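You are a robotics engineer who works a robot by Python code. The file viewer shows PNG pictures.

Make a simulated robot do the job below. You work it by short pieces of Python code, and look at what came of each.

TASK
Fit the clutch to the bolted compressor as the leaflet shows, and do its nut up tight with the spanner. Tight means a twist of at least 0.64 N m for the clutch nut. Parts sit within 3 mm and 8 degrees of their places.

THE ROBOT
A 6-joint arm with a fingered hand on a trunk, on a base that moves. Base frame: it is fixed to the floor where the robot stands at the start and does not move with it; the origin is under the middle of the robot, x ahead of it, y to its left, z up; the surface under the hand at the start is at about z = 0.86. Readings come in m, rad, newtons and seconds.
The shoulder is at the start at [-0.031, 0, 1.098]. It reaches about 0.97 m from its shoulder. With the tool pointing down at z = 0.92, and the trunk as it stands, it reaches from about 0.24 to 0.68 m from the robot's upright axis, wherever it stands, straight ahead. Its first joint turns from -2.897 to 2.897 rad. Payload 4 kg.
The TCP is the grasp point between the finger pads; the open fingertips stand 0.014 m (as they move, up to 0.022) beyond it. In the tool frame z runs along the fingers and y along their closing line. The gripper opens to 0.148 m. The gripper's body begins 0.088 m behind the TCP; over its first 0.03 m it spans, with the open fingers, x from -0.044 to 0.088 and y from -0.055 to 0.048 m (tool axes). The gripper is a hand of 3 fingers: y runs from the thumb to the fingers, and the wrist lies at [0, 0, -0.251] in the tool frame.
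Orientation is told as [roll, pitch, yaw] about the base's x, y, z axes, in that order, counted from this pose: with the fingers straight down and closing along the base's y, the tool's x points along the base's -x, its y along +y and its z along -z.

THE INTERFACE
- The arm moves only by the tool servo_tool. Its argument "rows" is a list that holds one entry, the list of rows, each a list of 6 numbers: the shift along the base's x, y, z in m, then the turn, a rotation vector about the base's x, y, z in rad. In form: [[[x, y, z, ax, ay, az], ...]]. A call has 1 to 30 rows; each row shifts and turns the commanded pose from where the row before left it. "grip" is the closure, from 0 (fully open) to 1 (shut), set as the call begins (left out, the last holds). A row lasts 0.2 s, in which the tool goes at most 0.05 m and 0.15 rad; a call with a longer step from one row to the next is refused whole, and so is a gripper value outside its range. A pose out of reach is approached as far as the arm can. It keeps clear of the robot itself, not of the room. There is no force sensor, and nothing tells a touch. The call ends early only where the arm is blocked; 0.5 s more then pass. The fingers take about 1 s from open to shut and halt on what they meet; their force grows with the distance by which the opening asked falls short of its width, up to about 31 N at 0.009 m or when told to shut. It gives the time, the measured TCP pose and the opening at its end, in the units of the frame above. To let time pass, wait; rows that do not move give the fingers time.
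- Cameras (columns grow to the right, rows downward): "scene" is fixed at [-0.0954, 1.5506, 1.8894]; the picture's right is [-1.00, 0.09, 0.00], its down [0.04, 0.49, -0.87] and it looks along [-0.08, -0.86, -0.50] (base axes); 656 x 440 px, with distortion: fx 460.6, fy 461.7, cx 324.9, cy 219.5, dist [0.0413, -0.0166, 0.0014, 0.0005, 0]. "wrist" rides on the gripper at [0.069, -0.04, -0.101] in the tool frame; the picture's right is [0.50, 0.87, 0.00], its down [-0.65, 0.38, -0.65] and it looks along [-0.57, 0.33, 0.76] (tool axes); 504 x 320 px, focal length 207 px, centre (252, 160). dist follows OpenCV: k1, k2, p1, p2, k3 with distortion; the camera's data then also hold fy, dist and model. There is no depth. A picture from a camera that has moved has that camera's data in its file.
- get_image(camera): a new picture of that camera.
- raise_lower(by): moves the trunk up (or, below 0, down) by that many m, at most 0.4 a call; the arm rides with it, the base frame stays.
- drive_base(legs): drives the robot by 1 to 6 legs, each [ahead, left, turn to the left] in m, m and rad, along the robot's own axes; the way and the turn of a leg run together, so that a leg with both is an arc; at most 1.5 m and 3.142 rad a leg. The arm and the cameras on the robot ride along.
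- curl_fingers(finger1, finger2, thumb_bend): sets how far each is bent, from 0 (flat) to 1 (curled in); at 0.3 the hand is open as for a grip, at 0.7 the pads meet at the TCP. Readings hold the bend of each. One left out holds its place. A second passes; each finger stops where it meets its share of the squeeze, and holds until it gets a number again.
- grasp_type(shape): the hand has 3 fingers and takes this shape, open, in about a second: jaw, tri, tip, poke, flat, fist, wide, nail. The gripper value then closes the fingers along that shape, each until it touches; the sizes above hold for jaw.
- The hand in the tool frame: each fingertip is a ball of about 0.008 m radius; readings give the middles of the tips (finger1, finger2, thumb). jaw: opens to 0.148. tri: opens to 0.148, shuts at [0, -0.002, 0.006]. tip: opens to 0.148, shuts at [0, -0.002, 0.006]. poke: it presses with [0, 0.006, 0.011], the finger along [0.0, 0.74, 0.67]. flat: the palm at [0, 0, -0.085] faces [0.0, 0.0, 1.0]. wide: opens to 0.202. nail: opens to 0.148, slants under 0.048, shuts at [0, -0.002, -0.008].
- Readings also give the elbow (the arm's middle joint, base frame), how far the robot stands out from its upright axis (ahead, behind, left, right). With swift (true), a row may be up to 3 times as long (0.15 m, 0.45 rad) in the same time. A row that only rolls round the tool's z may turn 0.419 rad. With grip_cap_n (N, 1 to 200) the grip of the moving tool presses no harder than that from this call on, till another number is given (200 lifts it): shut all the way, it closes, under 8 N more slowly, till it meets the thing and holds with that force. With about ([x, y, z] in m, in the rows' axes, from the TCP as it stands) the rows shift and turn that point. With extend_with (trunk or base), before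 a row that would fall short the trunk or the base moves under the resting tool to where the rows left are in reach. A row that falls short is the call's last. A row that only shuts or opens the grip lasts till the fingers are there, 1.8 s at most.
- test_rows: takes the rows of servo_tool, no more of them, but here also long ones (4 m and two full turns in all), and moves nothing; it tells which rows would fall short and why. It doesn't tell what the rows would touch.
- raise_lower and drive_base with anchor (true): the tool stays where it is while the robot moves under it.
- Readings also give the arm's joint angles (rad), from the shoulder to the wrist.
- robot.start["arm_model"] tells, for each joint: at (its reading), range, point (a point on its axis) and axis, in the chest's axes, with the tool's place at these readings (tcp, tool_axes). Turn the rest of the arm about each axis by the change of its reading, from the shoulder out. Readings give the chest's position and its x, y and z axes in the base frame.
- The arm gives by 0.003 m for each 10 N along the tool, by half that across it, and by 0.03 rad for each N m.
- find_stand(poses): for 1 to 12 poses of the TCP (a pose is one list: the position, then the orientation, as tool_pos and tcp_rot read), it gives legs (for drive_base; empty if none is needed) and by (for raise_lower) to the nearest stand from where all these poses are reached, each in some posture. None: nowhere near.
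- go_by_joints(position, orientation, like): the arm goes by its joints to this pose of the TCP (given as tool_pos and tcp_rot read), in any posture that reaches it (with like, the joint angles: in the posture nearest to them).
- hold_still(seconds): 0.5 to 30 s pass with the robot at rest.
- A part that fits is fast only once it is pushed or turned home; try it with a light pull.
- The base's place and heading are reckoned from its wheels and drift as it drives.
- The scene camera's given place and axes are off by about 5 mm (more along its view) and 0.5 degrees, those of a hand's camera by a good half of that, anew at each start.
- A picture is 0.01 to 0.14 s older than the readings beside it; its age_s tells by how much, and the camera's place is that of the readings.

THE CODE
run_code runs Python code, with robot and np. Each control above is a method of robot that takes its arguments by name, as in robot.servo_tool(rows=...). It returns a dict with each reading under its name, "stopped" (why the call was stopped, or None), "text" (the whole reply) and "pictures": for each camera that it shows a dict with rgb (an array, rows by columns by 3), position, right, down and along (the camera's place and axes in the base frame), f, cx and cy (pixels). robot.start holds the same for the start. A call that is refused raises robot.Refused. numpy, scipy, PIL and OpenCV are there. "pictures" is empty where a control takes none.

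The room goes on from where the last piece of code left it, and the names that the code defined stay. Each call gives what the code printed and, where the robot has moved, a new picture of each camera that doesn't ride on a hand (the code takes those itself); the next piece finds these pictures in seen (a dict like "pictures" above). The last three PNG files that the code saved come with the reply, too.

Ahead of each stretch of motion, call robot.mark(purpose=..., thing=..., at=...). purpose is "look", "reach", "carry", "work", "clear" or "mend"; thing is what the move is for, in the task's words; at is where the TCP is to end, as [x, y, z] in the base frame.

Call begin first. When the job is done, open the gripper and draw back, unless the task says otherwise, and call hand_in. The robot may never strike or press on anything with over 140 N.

Request:
begin()

```text
The code runs in /workdir/runs/start0.
t: 0.0
tool_pos: [0.2649, -0.223, 1.3136]
tcp_rot: [-0.002, 0.0, 0.001]
width: 0.1479
shape: jaw
bend: [0.3, 0.3, 0.3]
fingertips: [[0.071, 0.0411, 0.0052], [-0.0705, 0.0406, 0.0058], [-0.0003, -0.0821, 0.0058]]
joint angles: [0.792, -0.127, 0.0, 1.426, 0.112, 1.733, -2.339]
elbow: [0.02, 0.0053, 1.4731]
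trunk travel left (down, up): [-0.25, 0.067]
robot x, y, heading: [0.0013, 0.001, -0.002]
stands out: [0.347, 0.293, 0.351, 0.313]
chest position: [-0.059, -0.0001, 1.1032]
chest axes: [[0.988, 0.0, -0.1542], [0.0, 1.0, 0.0], [0.1542, 0.0, 0.988]]
at 0 s; pictures: scene
```

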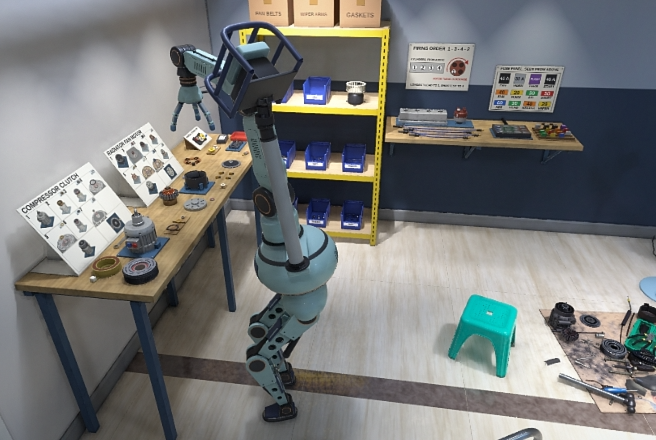

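```python
from PIL import Image
import json
print({k:v for k,v in robot.start.items() if k not in ('pictures','text')})
s=robot.get_image(camera='scene')
print(s.keys())
p=s['pictures']['scene']
print({k:v for k,v in p.items() if k!='rgb'})
im=Image.fromarray(p['rgb'])
im.crop((0,100,270,320)).resize((1350,1100),Image.LANCZOS).save('s0.png')
w=robot.get_image(camera='wrist')
pw=w['pictures']['wrist']
print({k:v for k,v in pw.items() if k!='rgb'})
Image.fromarray(pw['rgb']).resize((1512,960),Image.LANCZOS).save('w0.png')
```

```text
{'stopped': None, 't': 0.0, 'tool_pos': [0.2649, -0.223, 1.3136], 'tcp_rot': [-0.002, 0.0, 0.001], 'width': 0.1479, 'shape': 'jaw', 'bend': [0.3, 0.3, 0.3], 'fingertips': [[0.071, 0.0411, 0.0052], [-0.0705, 0.0406, 0.0058], [-0.0003, -0.0821, 0.0058]], 'joint angles': [0.792, -0.127, 0.0, 1.426, 0.112, 1.733, -2.339], 'elbow': [0.02, 0.0053, 1.4731], 'trunk travel left (down, up)': [-0.25, 0.067], 'robot x, y, heading': [0.0013, 0.001, -0.002], 'stands out': [0.347, 0.293, 0.351, 0.313], 'chest position': [-0.059, -0.0001, 1.1032], 'chest axes': [[0.988, 0.0, -0.1542], [0.0, 1.0, 0.0], [0.1542, 0.0, 0.988]], 'arm_model': {'at': [0.79186, -0.12776, 0.0, 1.42593, 0.1117, 1.73259, -2.33892], 'range': [[-2.86234, 2.86234], [-1.46608, 2.05949], [0.0, 0.0], [0.03491, 2.56563], [-2.86234, 2.86234], [-2.00713, 2.00713], [-3.00197, 3.00197]], 'point': [[0.03, 0.0, -0.1675], [0.03, 0.0, 0.0], [0.02, 0.0102, 0.1114], [0.023, 0.0071, 0.3762], [0.0906, -0.0614, 0.4426], [0.2496, -0.2225, 0.5058], [0.2605, -0.2225, 0.4367]], 'axis': [[0.0, 0.0, -1.0], [0.7117, 0.7025, 0.0], [0.0, 0.0, 0.0], [0.7117, 0.7025, 0.0], [0.6766, -0.6854, 0.2692], [0.6861, 0.7195, 0.1073], [0.1548, -0.0003, -0.9879]], 'slides': [False, False, False, False, False, False, False], 'tcp':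 [0.2884, -0.2226, 0.2582], 'tool_axes': [[-0.9879, -0.0004, -0.1548], [-0.0004, 1.0, -0.0003], [0.1548, -0.0003, -0.9879]]}}
dict_keys(['stopped', 'text', 'taken', 'pictures'])
{'position': array([-0.0954,  1.5506,  1.8894]), 'right': array([-0.9962,  0.0867,  0.    ]), 'down': array([ 0.0431,  0.495 , -0.8678]), 'along': array([-0.0752, -0.8646, -0.4968]), 'f': 460.6, 'cx': 324.9, 'cy': 219.5, 'fy': 461.7, 'dist': array([ 0.0413, -0.0166,  0.0014,  0.0005,  0.    ]), 'model': 'radial', 'age_s': 0.043}
{'position': array([ 0.1983, -0.2616,  1.416 ]), 'right': array([-4.996e-01,  8.662e-01,  3.000e-04]), 'down': array([0.6557, 0.3781, 0.6536]), 'along': array([ 0.566 ,  0.3267, -0.7568]), 'f': 207.0, 'cx': 252.0, 'cy': 160.0, 'age_s': 0.046}
at 0 s; pictures: s0.png, w0.png
```

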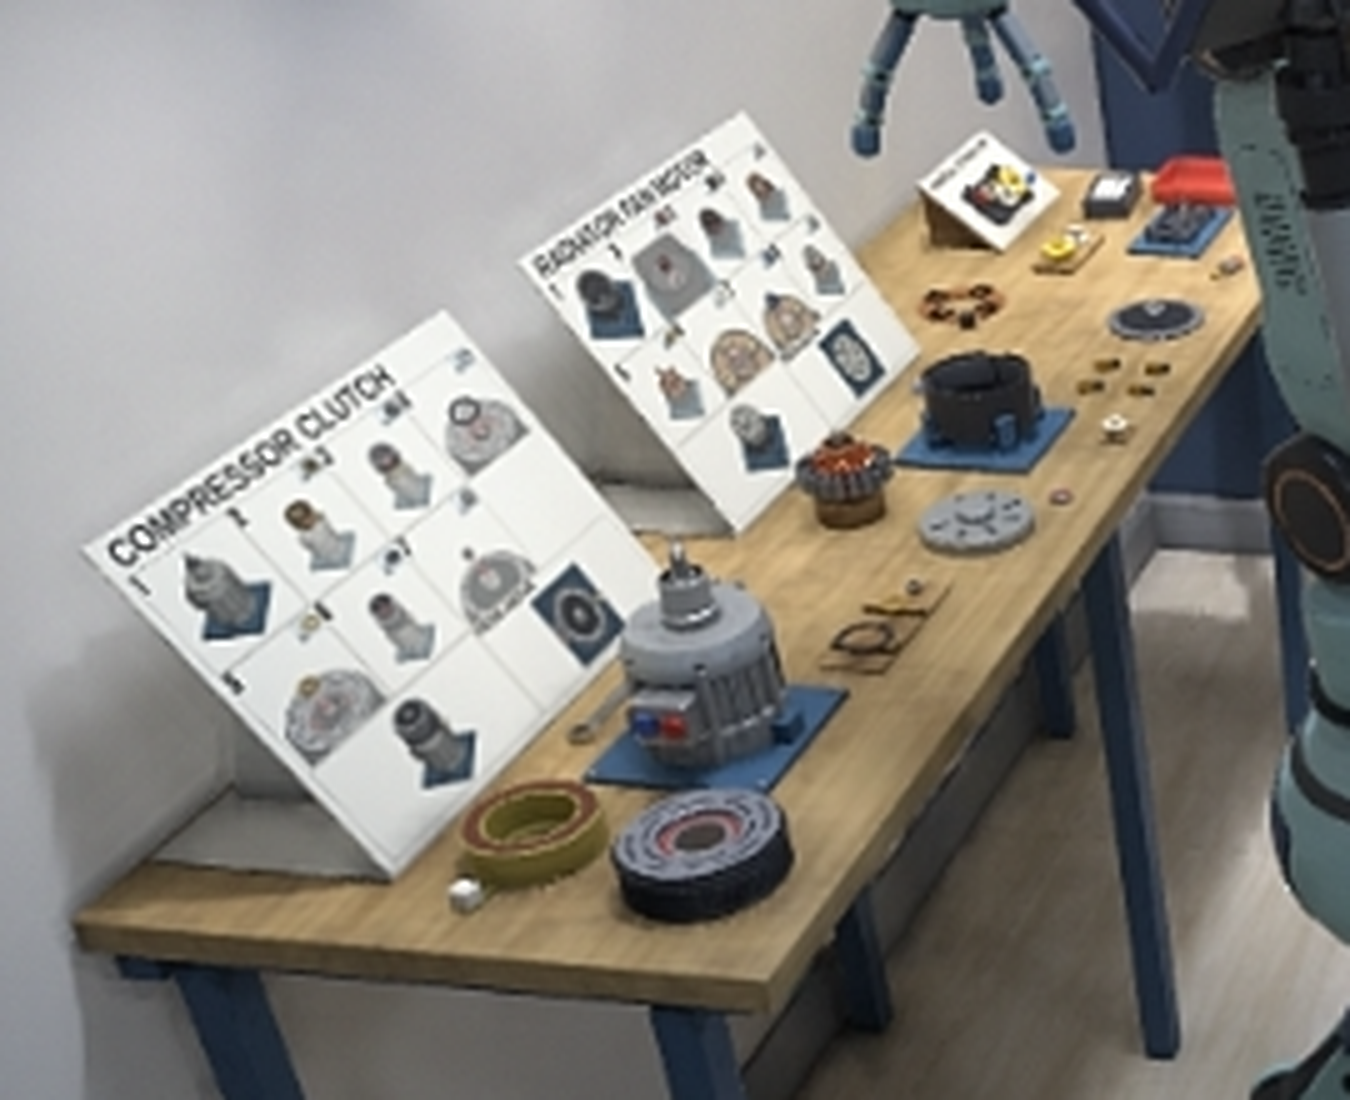

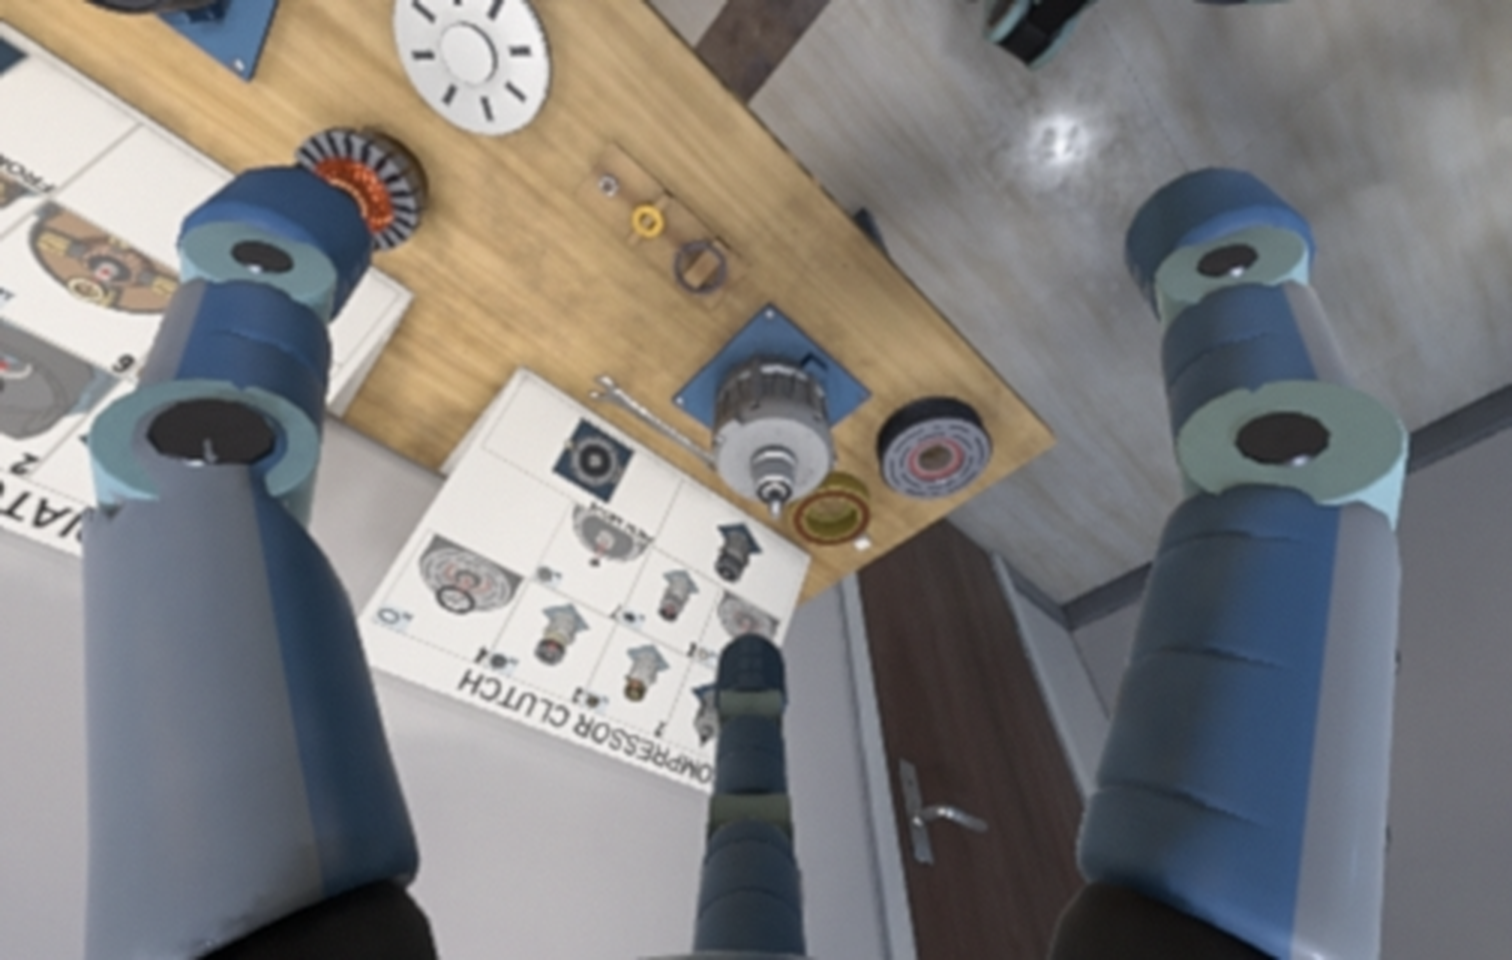

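```python
import cv2
from scipy.spatial.transform import Rotation as Rot
def Kof(p): return np.array([[p['f'],0,p['cx']],[0,p.get('fy',p['f']),p['cy']],[0,0,1.]])
def Dof(p): return np.array(p.get('dist',np.zeros(5)),float)
def Rof(p): return np.array([p['right'],p['down'],p['along']],float)
def ray(p,u,v):
    x=cv2.undistortPoints(np.array([[[u,v]]],float),Kof(p),Dof(p))[0,0]
    d=Rof(p).T@np.array([x[0],x[1],1.]); return d/np.linalg.norm(d)
def onz(p,u,v,z):
    d=ray(p,u,v); o=np.array(p['position']); return o+d*(z-o[2])/d[2]
def proj(p,P):
    P=np.atleast_2d(np.array(P,float)); c=(P-np.array(p['position']))@Rof(p).T
    x=c[:,0]/c[:,2]; y=c[:,1]/c[:,2]; k1,k2,p1,p2,k3=Dof(p); r2=x*x+y*y
    f=1+k1*r2+k2*r2**2+k3*r2**3
    xd=x*f+2*p1*x*y+p2*(r2+2*x*x); yd=y*f+p1*(r2+2*y*y)+2*p2*x*y
    K=Kof(p); return np.c_[K[0,0]*xd+K[0,2],K[1,1]*yd+K[1,2]]
def tri(obs):
    A=np.zeros((3,3));b=np.zeros(3)
    for p,u,v in obs:
        d=ray(p,u,v);M=np.eye(3)-np.outer(d,d);A+=M;b+=M@np.array(p['position'])
    X=np.linalg.solve(A,b); return X,[np.round(proj(p,X)[0]-[u,v],2) for p,u,v in obs]
def ortho(p,x0,x1,y0,y1,z,res,grid=0.05):
    # top view: up = +x, left = +y
    xs=np.arange(x1,x0,-res); ys=np.arange(y1,y0,-res)
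    X,Y=np.meshgrid(xs,ys,indexing='ij')
    uv=proj(p,np.c_[X.ravel(),Y.ravel(),np.full(X.size,z)]).astype(np.float32)
    o=cv2.remap(p['rgb'],uv[:,0].reshape(X.shape),uv[:,1].reshape(X.shape),cv2.INTER_CUBIC)
    o=np.ascontiguousarray(o)
    if grid:
        for x in np.arange(np.ceil(x0/grid)*grid,x1,grid):
            r=int(round((x1-x)/res)); cv2.line(o,(0,r),(12,r),(255,0,0),1); cv2.putText(o,'%.3f'%x,(14,r+4),0,0.45,(255,0,0),1)
            for y in np.arange(np.ceil(y0/grid)*grid,y1,grid):
                c=int(round((y1-y)/res)); cv2.drawMarker(o,(c,r),(255,0,0),cv2.MARKER_CROSS,5,1)
        for y in np.arange(np.ceil(y0/grid)*grid,y1,grid):
            c=int(round((y1-y)/res)); cv2.putText(o,'%.3f'%y,(c-20,14),0,0.45,(255,0,0),1)
    return o
def save(a,n): Image.fromarray(a).save(n)
S0=p;W0=pw
save(ortho(S0,0.2,0.8,-1.0,0.55,0.86,0.001,0.1),'o1.png')
save(ortho(W0,0.2,0.8,-0.7,0.55,0.86,0.001,0.1),'o2.png')
print(tri([(S0,676/5-.5,100+543/5-.5),(W0,775/3-.5,512/3-.5)]))
print(tri([(S0,768/5-.5,100+985/5-.5),(W0,1055/3-.5,438/3-.5)]))
print(tri([(S0,848/5-.5,100+690/5-.5),(W0,770/3-.5,303/3-.5)]))
print(tri([(S0,442/5-.5,100+311/5-.5),(W0,360/3-.5,625/3-.5)]))
```

```text
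(array([ 0.49688803, -0.07227032,  1.04448201]), [array([-0.17, -0.13]), array([ 0.11, -0.24])])
(array([0.39212159, 0.23610077, 0.85684861]), [array([-0.52, -0.14]), array([ 0.28, -0.44])])
(array([ 0.40820474, -0.12643101,  0.87297152]), [array([-0.32, -0.12]), array([ 0.18, -0.44])])
(array([ 0.7290532 , -0.33432596,  1.12162686]), [array([2.24, 2.7 ]), array([-3.55,  5.27])])
at 0 s; pictures: o1.png, o2.png
```

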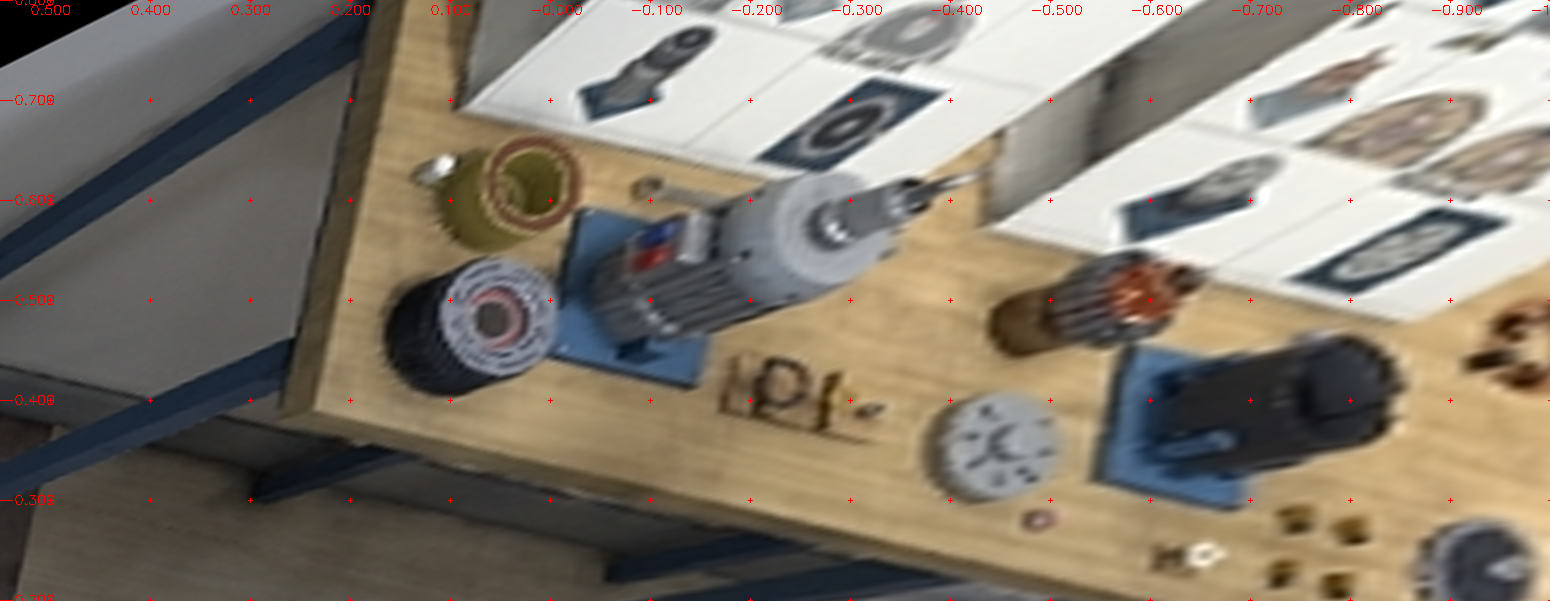

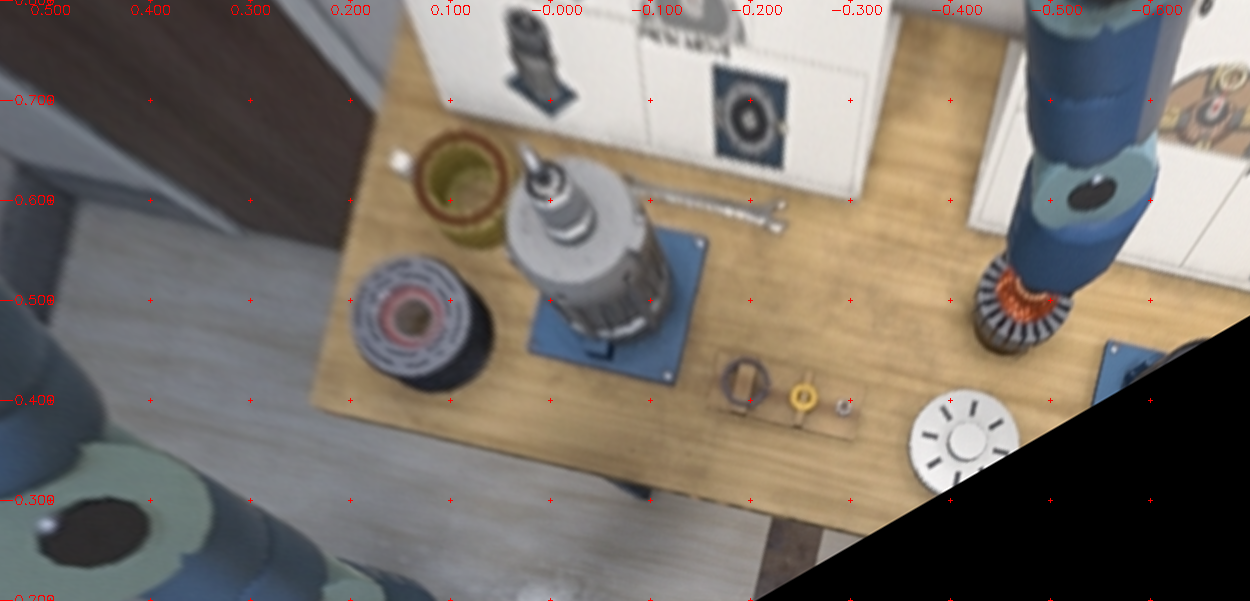

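```python
def crop(p,u0,v0,u1,v1,k,rot=0):
    im=Image.fromarray(p['rgb']).crop((u0,v0,u1,v1)).resize(((u1-u0)*k,(v1-v0)*k),Image.BICUBIC)
    return np.array(im.rotate(rot,expand=True))
def rect(p,quad,w,h):
    H=cv2.getPerspectiveTransform(np.float32([[0,0],[w,0],[w,h],[0,h]]),np.float32(quad))
    return cv2.warpPerspective(p['rgb'],H,(w,h),flags=cv2.INTER_CUBIC|cv2.WARP_INVERSE_MAP)
f=lambda u,v:(u/5-.5,100+v/5-.5)
save(rect(S0,[f(80,545),f(442,311),f(715,622),f(388,880)],1200,1000),'l1.png')
save(crop(S0,170,120,260,200,14),'l2.png')
save(crop(W0,110,110,290,270,7,180),'l3.png')
```

```text
at 0 s; pictures: l1.png, l2.png, l3.png
```

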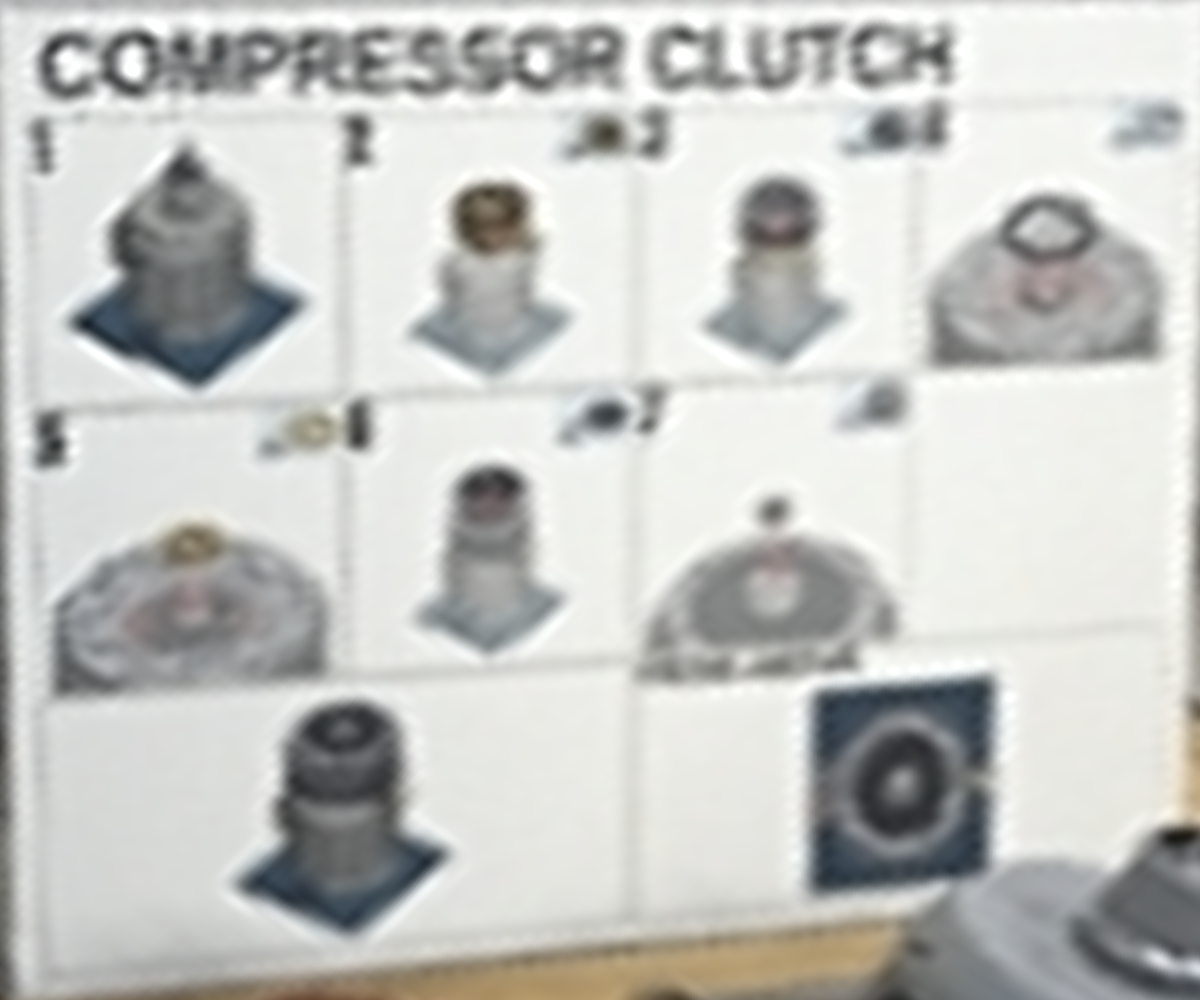

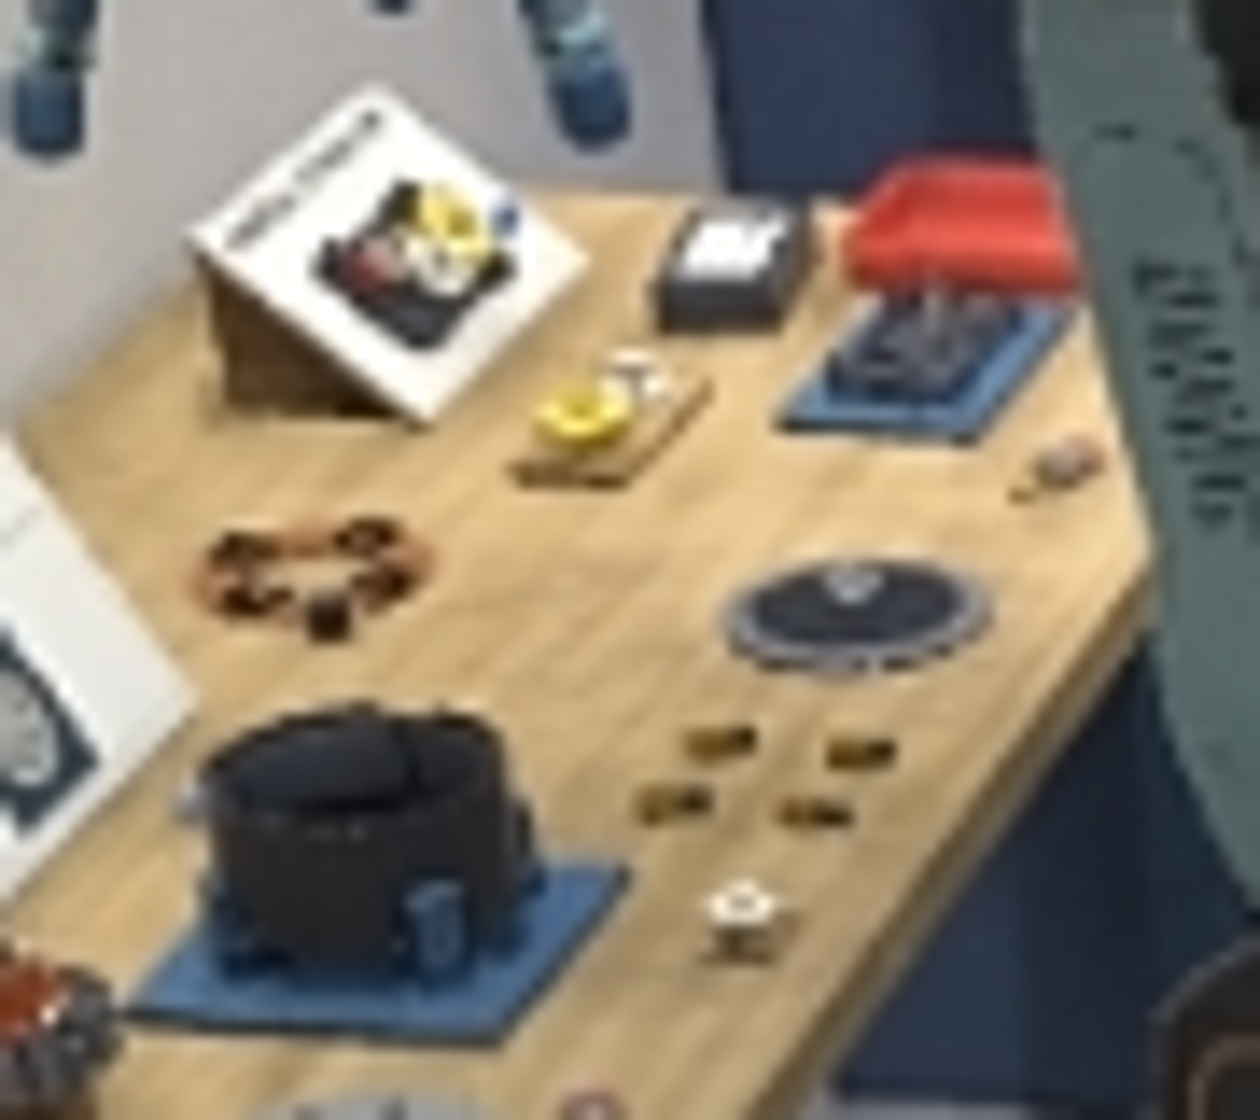

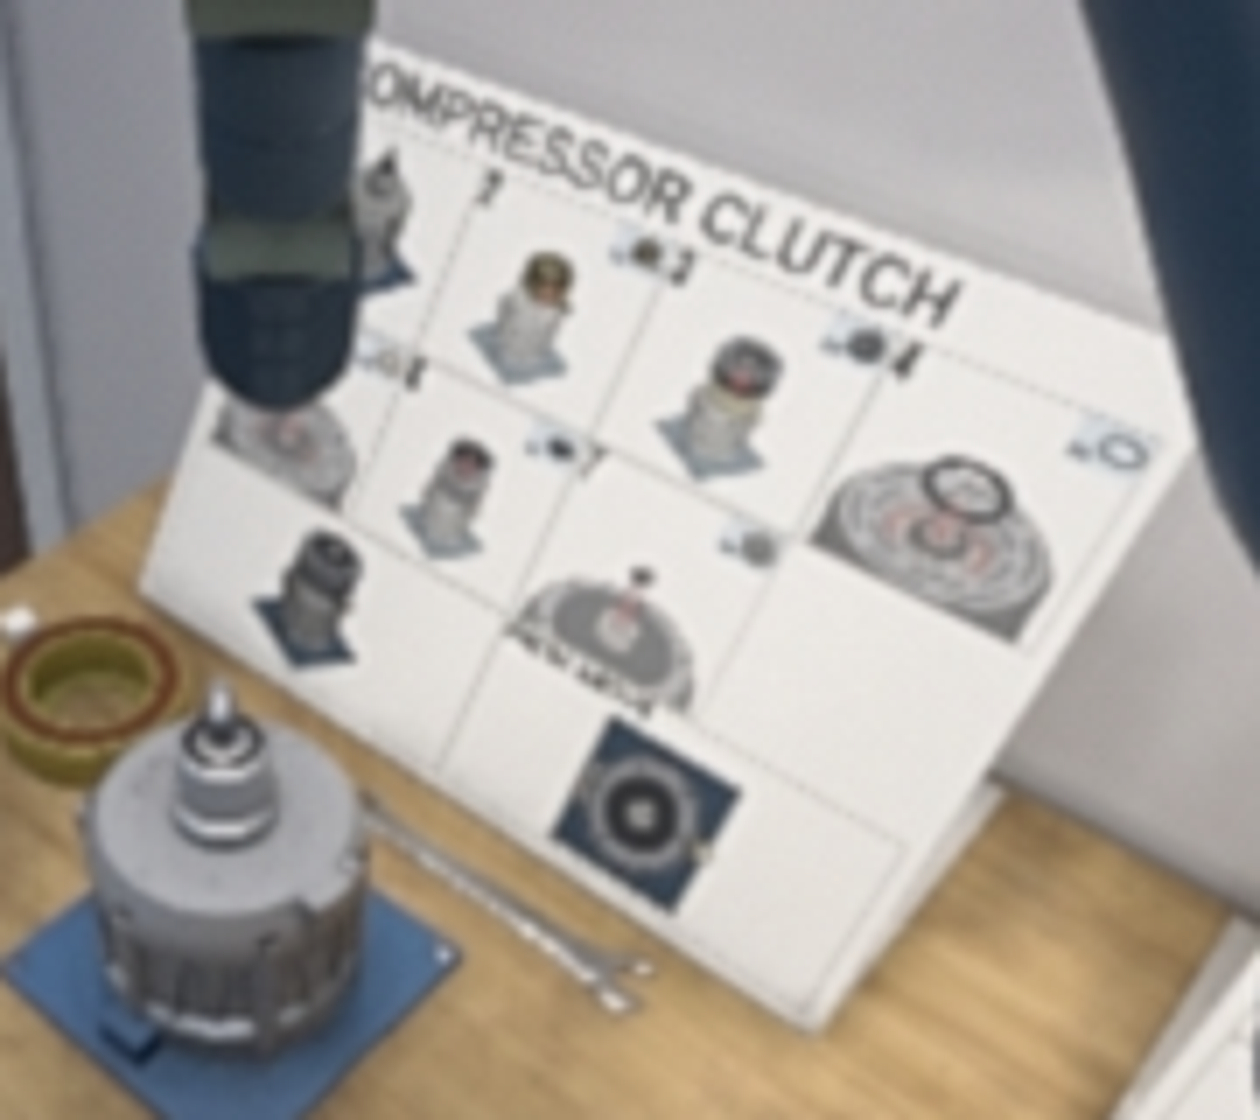

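```python
np.set_printoptions(precision=4,suppress=True,linewidth=160)
g=lambda u,v:(290-u/7-.5,270-v/7-.5)   # l3 -> wrist px
fs=lambda u,v:(u/5-.5,100+v/5-.5)
print('leaflet BL',tri([(S0,*fs(388,880)),(W0,*g(138,590))]))
print('leaflet BR',onz(W0,*g(820,1033),0.86))
BL=onz(W0,*g(138,590),0.86);BR=onz(W0,*g(820,1033),0.86)
e=(BR-BL)/np.linalg.norm(BR-BL);print(BL,BR,np.degrees(np.arctan2(e[1],e[0])))
for nm,B,uv in (('TL',BL,fs(80,545)),('TR',BR,fs(442,311))):
    d=ray(S0,*uv);o=S0['position'];t=((B-o)@e)/(d@e);print(nm,o+t*d)
print('coil top',tri([(S0,*fs(533,818)),(W0,831/3-.5,517/3-.5)]))
print('plug',tri([(S0,*fs(464,886)),(W0,863/3-.5,544/3-.5)]))
print('pulley top',tri([(S0,*fs(702,836)),(W0,935/3-.5,457/3-.5)]))
print('ring',tri([(S0,*fs(858,637)),(W0,701/3-.5,267/3-.5)]))
print('nut',tri([(S0,*fs(914,586)),(W0,608/3-.5,186/3-.5)]))
print('plate',onz(S0,170+857/14-.5,120+612/14-.5,0.868))
print(robot.test_rows(rows=[[[0.33,0.29,-0.3,0,0,-2.31],[0,0,-0.14,0,0,0]]])['text'])
save(crop(W0,230,90,340,200,10,180),'l3.png')
save(crop(S0,85,200,175,290,12),'l2.png')
```

```text
leaflet BL (array([0.6879, 0.1012, 0.8669]), [array([0.12, 0.02]), array([-0.05,  0.12])])
leaflet BR [ 0.6025 -0.3098  0.86  ]
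[0.6934 0.1056 0.86  ] [ 0.6025 -0.3098  0.86  ] -102.34010851558685
TL [0.8259 0.0766 1.1383]
TR [ 0.7371 -0.3393  1.1321]
coil top (array([0.5933, 0.0664, 0.892 ]), [array([-0.3 , -0.18]), array([ 0.14, -0.28])])
plug (array([0.621 , 0.1341, 0.8817]), [array([-0.08, -0.08]), array([ 0.03, -0.05])])
pulley top (array([0.4605, 0.109 , 0.897 ]), [array([-0.32, -0.14]), array([ 0.17, -0.31])])
ring (array([ 0.4098, -0.1976,  0.881 ]), [array([0.43, 0.06]), array([-0.28,  0.65])])
nut (array([ 0.3848, -0.2929,  0.8771]), [array([-0.53, -0.15]), array([ 0.3 , -0.95])])
plate [ 0.2256 -0.9109  0.868 ]
every row is in reach
fingertips at the last pose, as now bent (base frame): [[0.672, 0.092, 0.867], [0.577, -0.013, 0.868], [0.534, 0.123, 0.868]]
at 0 s; pictures: scene, l3.png, l2.png
```

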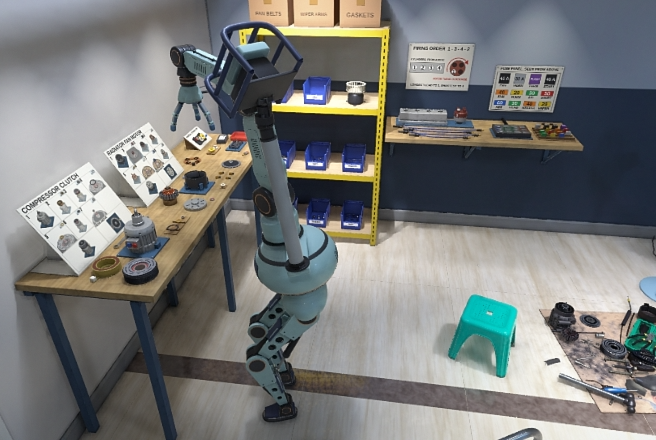

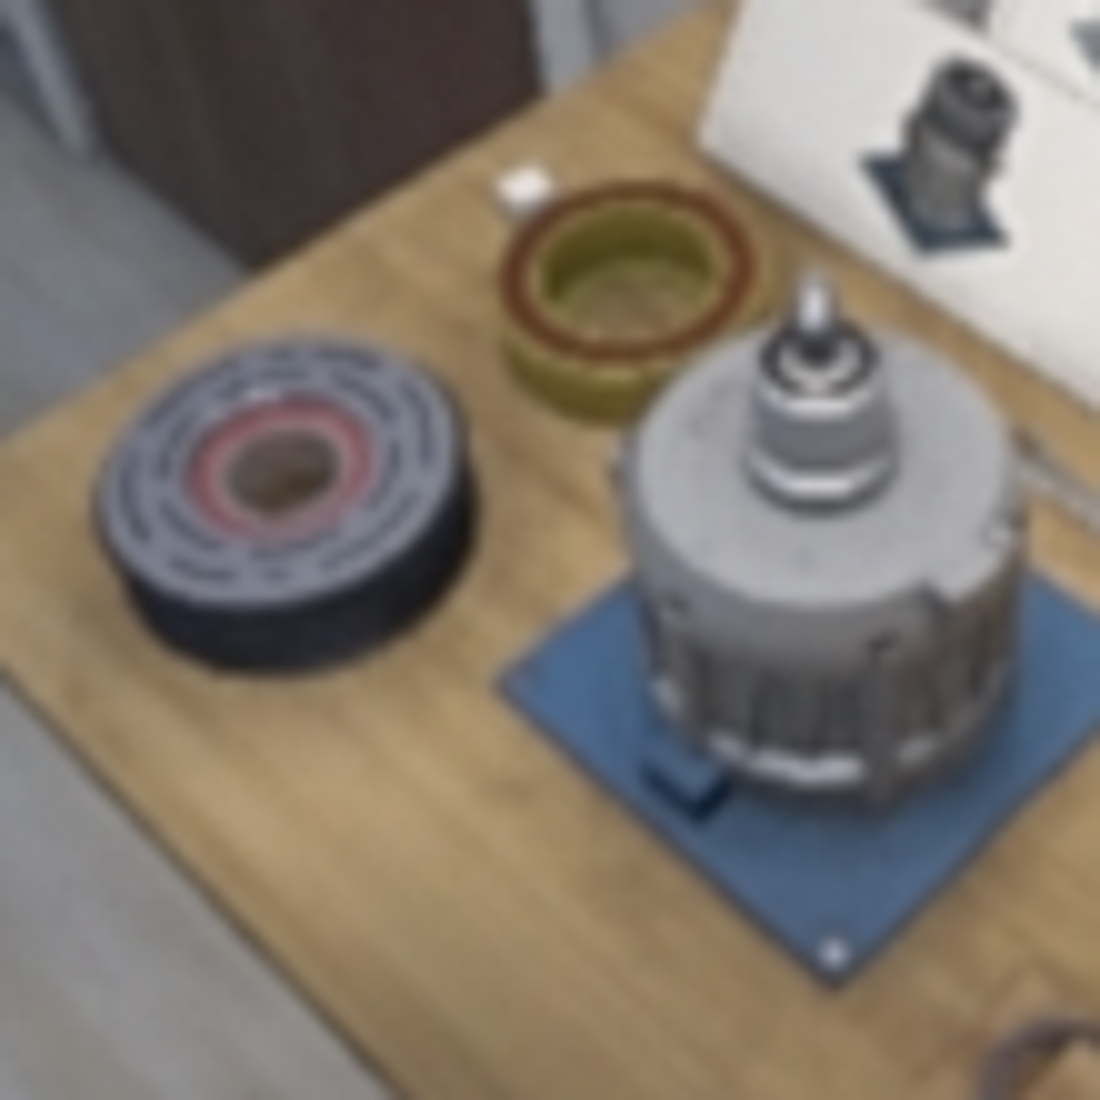

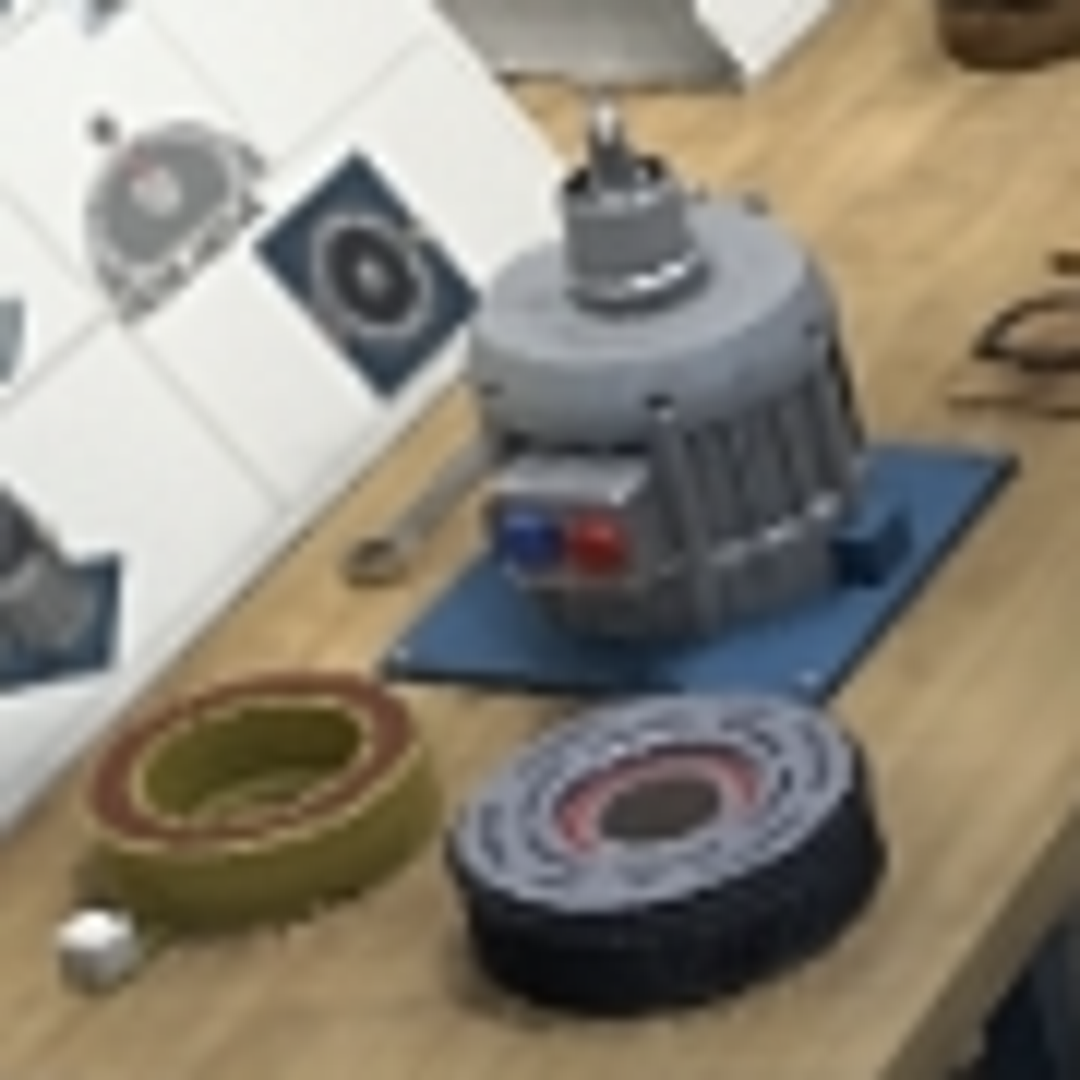

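```python
R0=np.diag([-1.,1,-1])
def Rt(rpy): return Rot.from_euler('xyz',rpy).as_matrix()@R0
class St: pass
C=St(); C.p=np.array(robot.start['tool_pos'],float); C.yaw=0.0; C.tilt=np.zeros(3); C.last=robot.start
def Rcmd(yaw,tilt): return Rot.from_rotvec(tilt)*Rot.from_rotvec([0,0,yaw])
def rep(r,full=False):
    C.last=r
    pos=np.array(r['tool_pos']); Rm=Rot.from_euler('xyz',r['tcp_rot'])
    dr=(Rm*Rcmd(C.yaw,C.tilt).inv()).as_rotvec()
    print('t %.1f pos'%r['t'],pos,'err mm',np.round((pos-C.p)*1000,1),'yaw %.1f'%np.degrees(C.yaw),'rot err',np.round(dr,3),'w',r['width'],'bend',r['bend'],'stop',r['stopped'])
    if full: print(r['text'])
def plan(wps,v=0.04,w=0.13,ease=True):
    # wps: list of (pos, yaw_deg[, tilt]); piecewise-linear, corners rounded by resampling
    pts=[np.r_[C.p,C.yaw,C.tilt]]
    for wp in wps:
        p=C.p if wp[0] is None else wp[0]
        y=pts[-1][3] if (len(wp)<2 or wp[1] is None) else np.radians(wp[1])
        t=pts[-1][4:] if len(wp)<3 else wp[2]
        pts.append(np.r_[p,y,t])
    pts=np.array(pts); d=np.diff(pts,axis=0)
    L=np.maximum(np.maximum(np.linalg.norm(d[:,:3],axis=1)/v,np.linalg.norm(d[:,3:],axis=1)/w),1e-6)
    s=np.r_[0,np.cumsum(L)]; T=s[-1]
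    n=int(np.ceil(T-1e-6))
    if ease and T>2.5:
        wt=np.r_[0.5,np.ones(max(n-2,0)),0.7,0.3]; 
        if wt.sum()<T: wt=np.r_[0.5,np.ones(n-1),0.7,0.3]
    else: wt=np.ones(max(n,1))
    u=np.r_[0,np.cumsum(wt)]/wt.sum()*T
    Q=np.array([np.interp(u,s,pts[:,k]) for k in range(7)]).T
    rows=[np.r_[b[:3]-a[:3],(Rcmd(b[3],b[4:])*Rcmd(a[3],a[4:]).inv()).as_rotvec()].tolist() for a,b in zip(Q[:-1],Q[1:])]
    return rows,Q
def go(wps,v=0.04,w=0.13,ease=True,quiet=False,**kw):
    rows,Q=plan(wps,v,w,ease)
    for i in range(0,len(rows),30):
        r=robot.servo_tool(rows=[rows[i:i+30]],**kw)
        q=Q[min(i+30,len(rows))]; C.p=q[:3].copy();C.yaw=q[3];C.tilt=q[4:].copy()
        if r['stopped']: 
            print('STOPPED',r['text']); break
    C.last=r
    if not quiet: rep(r)
    return r
PICS={}
def snap(name,k=3):
    w=robot.get_image(camera='wrist'); p=w['pictures']['wrist']; p['rd']={k_:v for k_,v in C.last.items() if k_ not in('pictures','text')}
    p['cmd']=(C.p.copy(),C.yaw,C.tilt.copy()); PICS[name]=p
    if k: Image.fromarray(p['rgb']).resize((504*k,320*k),Image.BICUBIC).save(name+'.png')
    return p
W0['rd']={k:v for k,v in robot.start.items() if k not in('pictures','text')}; PICS['w0']=W0
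robot.mark(purpose='look',thing='leaflet and compressor, on the way to the coil',at=[0.54,-0.14,1.12])
r=go([([0.43,-0.17,1.19],-25)]); print(r.keys(), r['pictures'].keys()); snap('a1')
r=go([([0.54,-0.14,1.12],-42.5)]); snap('a2')
print(r['text'])
```

```text
t 1.9 pos [ 0.4292 -0.1703  1.1905] err mm [-0.8 -0.3  0.5] yaw -25.0 rot err [-0.005  0.    -0.001] w 0.1479 bend [0.3, 0.3, 0.3] stop None
dict_keys(['stopped', 'text', 't', 'tool_pos', 'tcp_rot', 'width', 'shape', 'bend', 'fingertips', 'joint angles', 'elbow', "joints allow a turn about the tool's z of", 'trunk travel left (down, up)', 'robot x, y, heading', 'stands out', 'chest position', 'chest axes', 'pictures']) dict_keys([])
t 3.2 pos [ 0.5395 -0.1403  1.1203] err mm [-0.5 -0.3  0.3] yaw -42.5 rot err [-0.007 -0.    -0.001] w 0.1479 bend [0.3, 0.3, 0.3] stop None
t: 3.2
tool_pos: [0.5395, -0.1403, 1.1203]
tcp_rot: [-0.005, -0.005, -0.743]
width: 0.1479
shape: jaw
bend: [0.3, 0.3, 0.3]
fingertips: [[0.071, 0.0411, 0.0052], [-0.0705, 0.0406, 0.0058], [-0.0003, -0.0821, 0.0058]]
joint angles: [0.26, 0.436, 0.0, 1.147, 0.035, 1.407, -1.093]
elbow: [0.2047, -0.0481, 1.3888]
joints allow a turn about the tool's z of: [4.014, -1.92]
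trunk travel left (down, up): [-0.25, 0.067]
robot x, y, heading: [0.0013, 0.001, -0.002]
stands out: [0.629, 0.293, 0.351, 0.26]
chest position: [-0.059, -0.0001, 1.1032]
chest axes: [[0.988, 0.0, -0.1542], [0.0, 1.0, 0.0], [0.1542, 0.0, 0.988]]
at 3 s; pictures: scene, a1.png, a2.png
```

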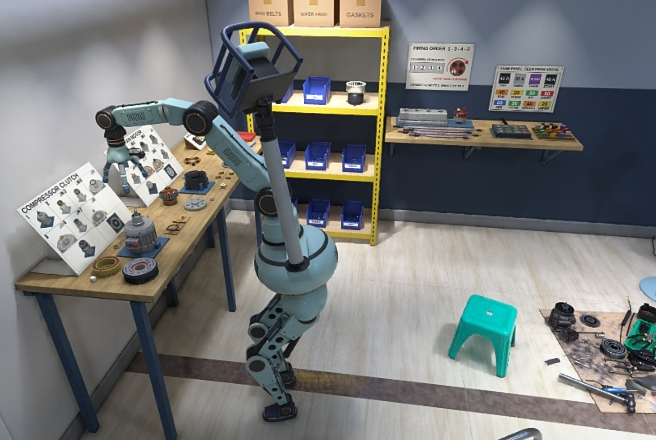

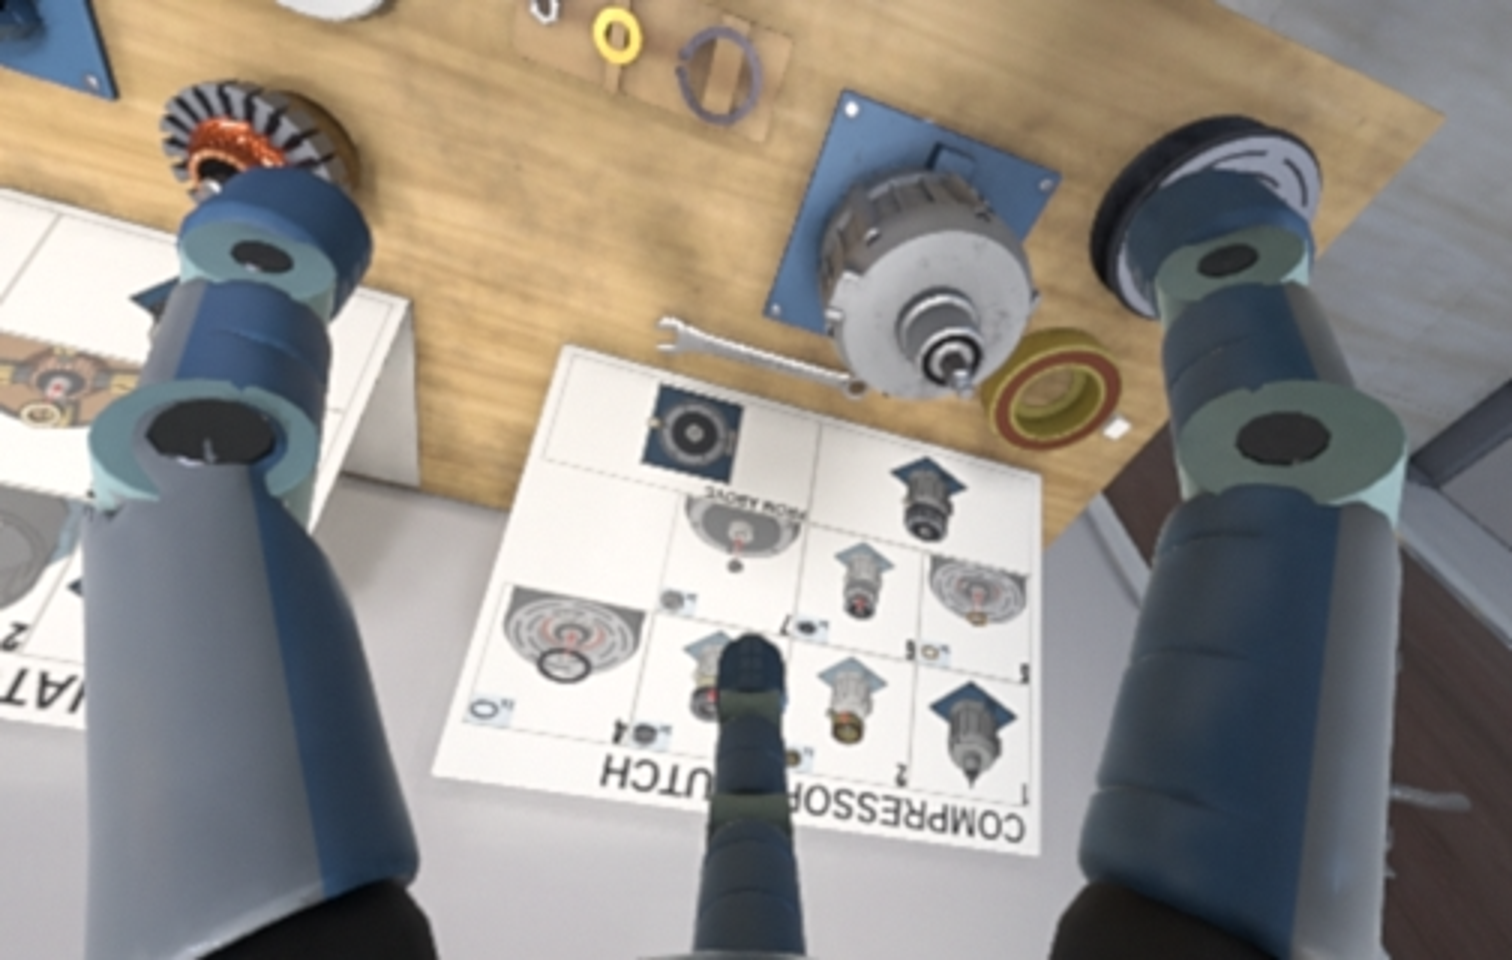

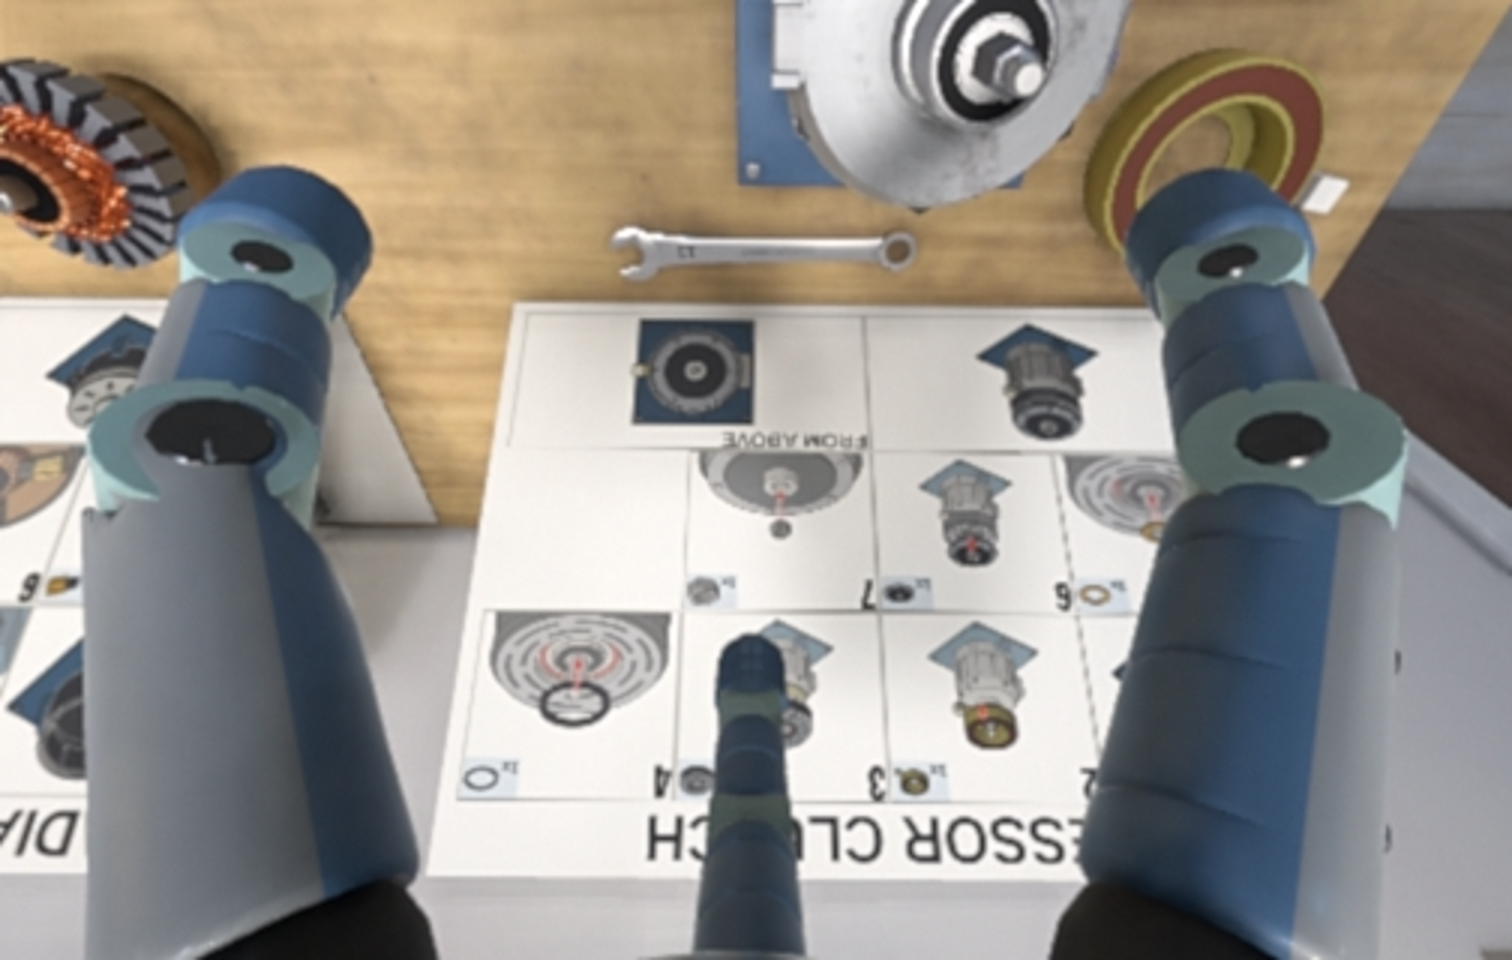

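```python
A1=PICS['a1'];A2=PICS['a2']
save(crop(A2,150,95,400,275,6,180),'l1.png')
save(crop(A2,240,0,390,80,10,0),'l2.png')
save(crop(A1,255,40,385,160,10,0),'l3.png')
```

```text
at 3 s; pictures: l1.png, l2.png, l3.png
```

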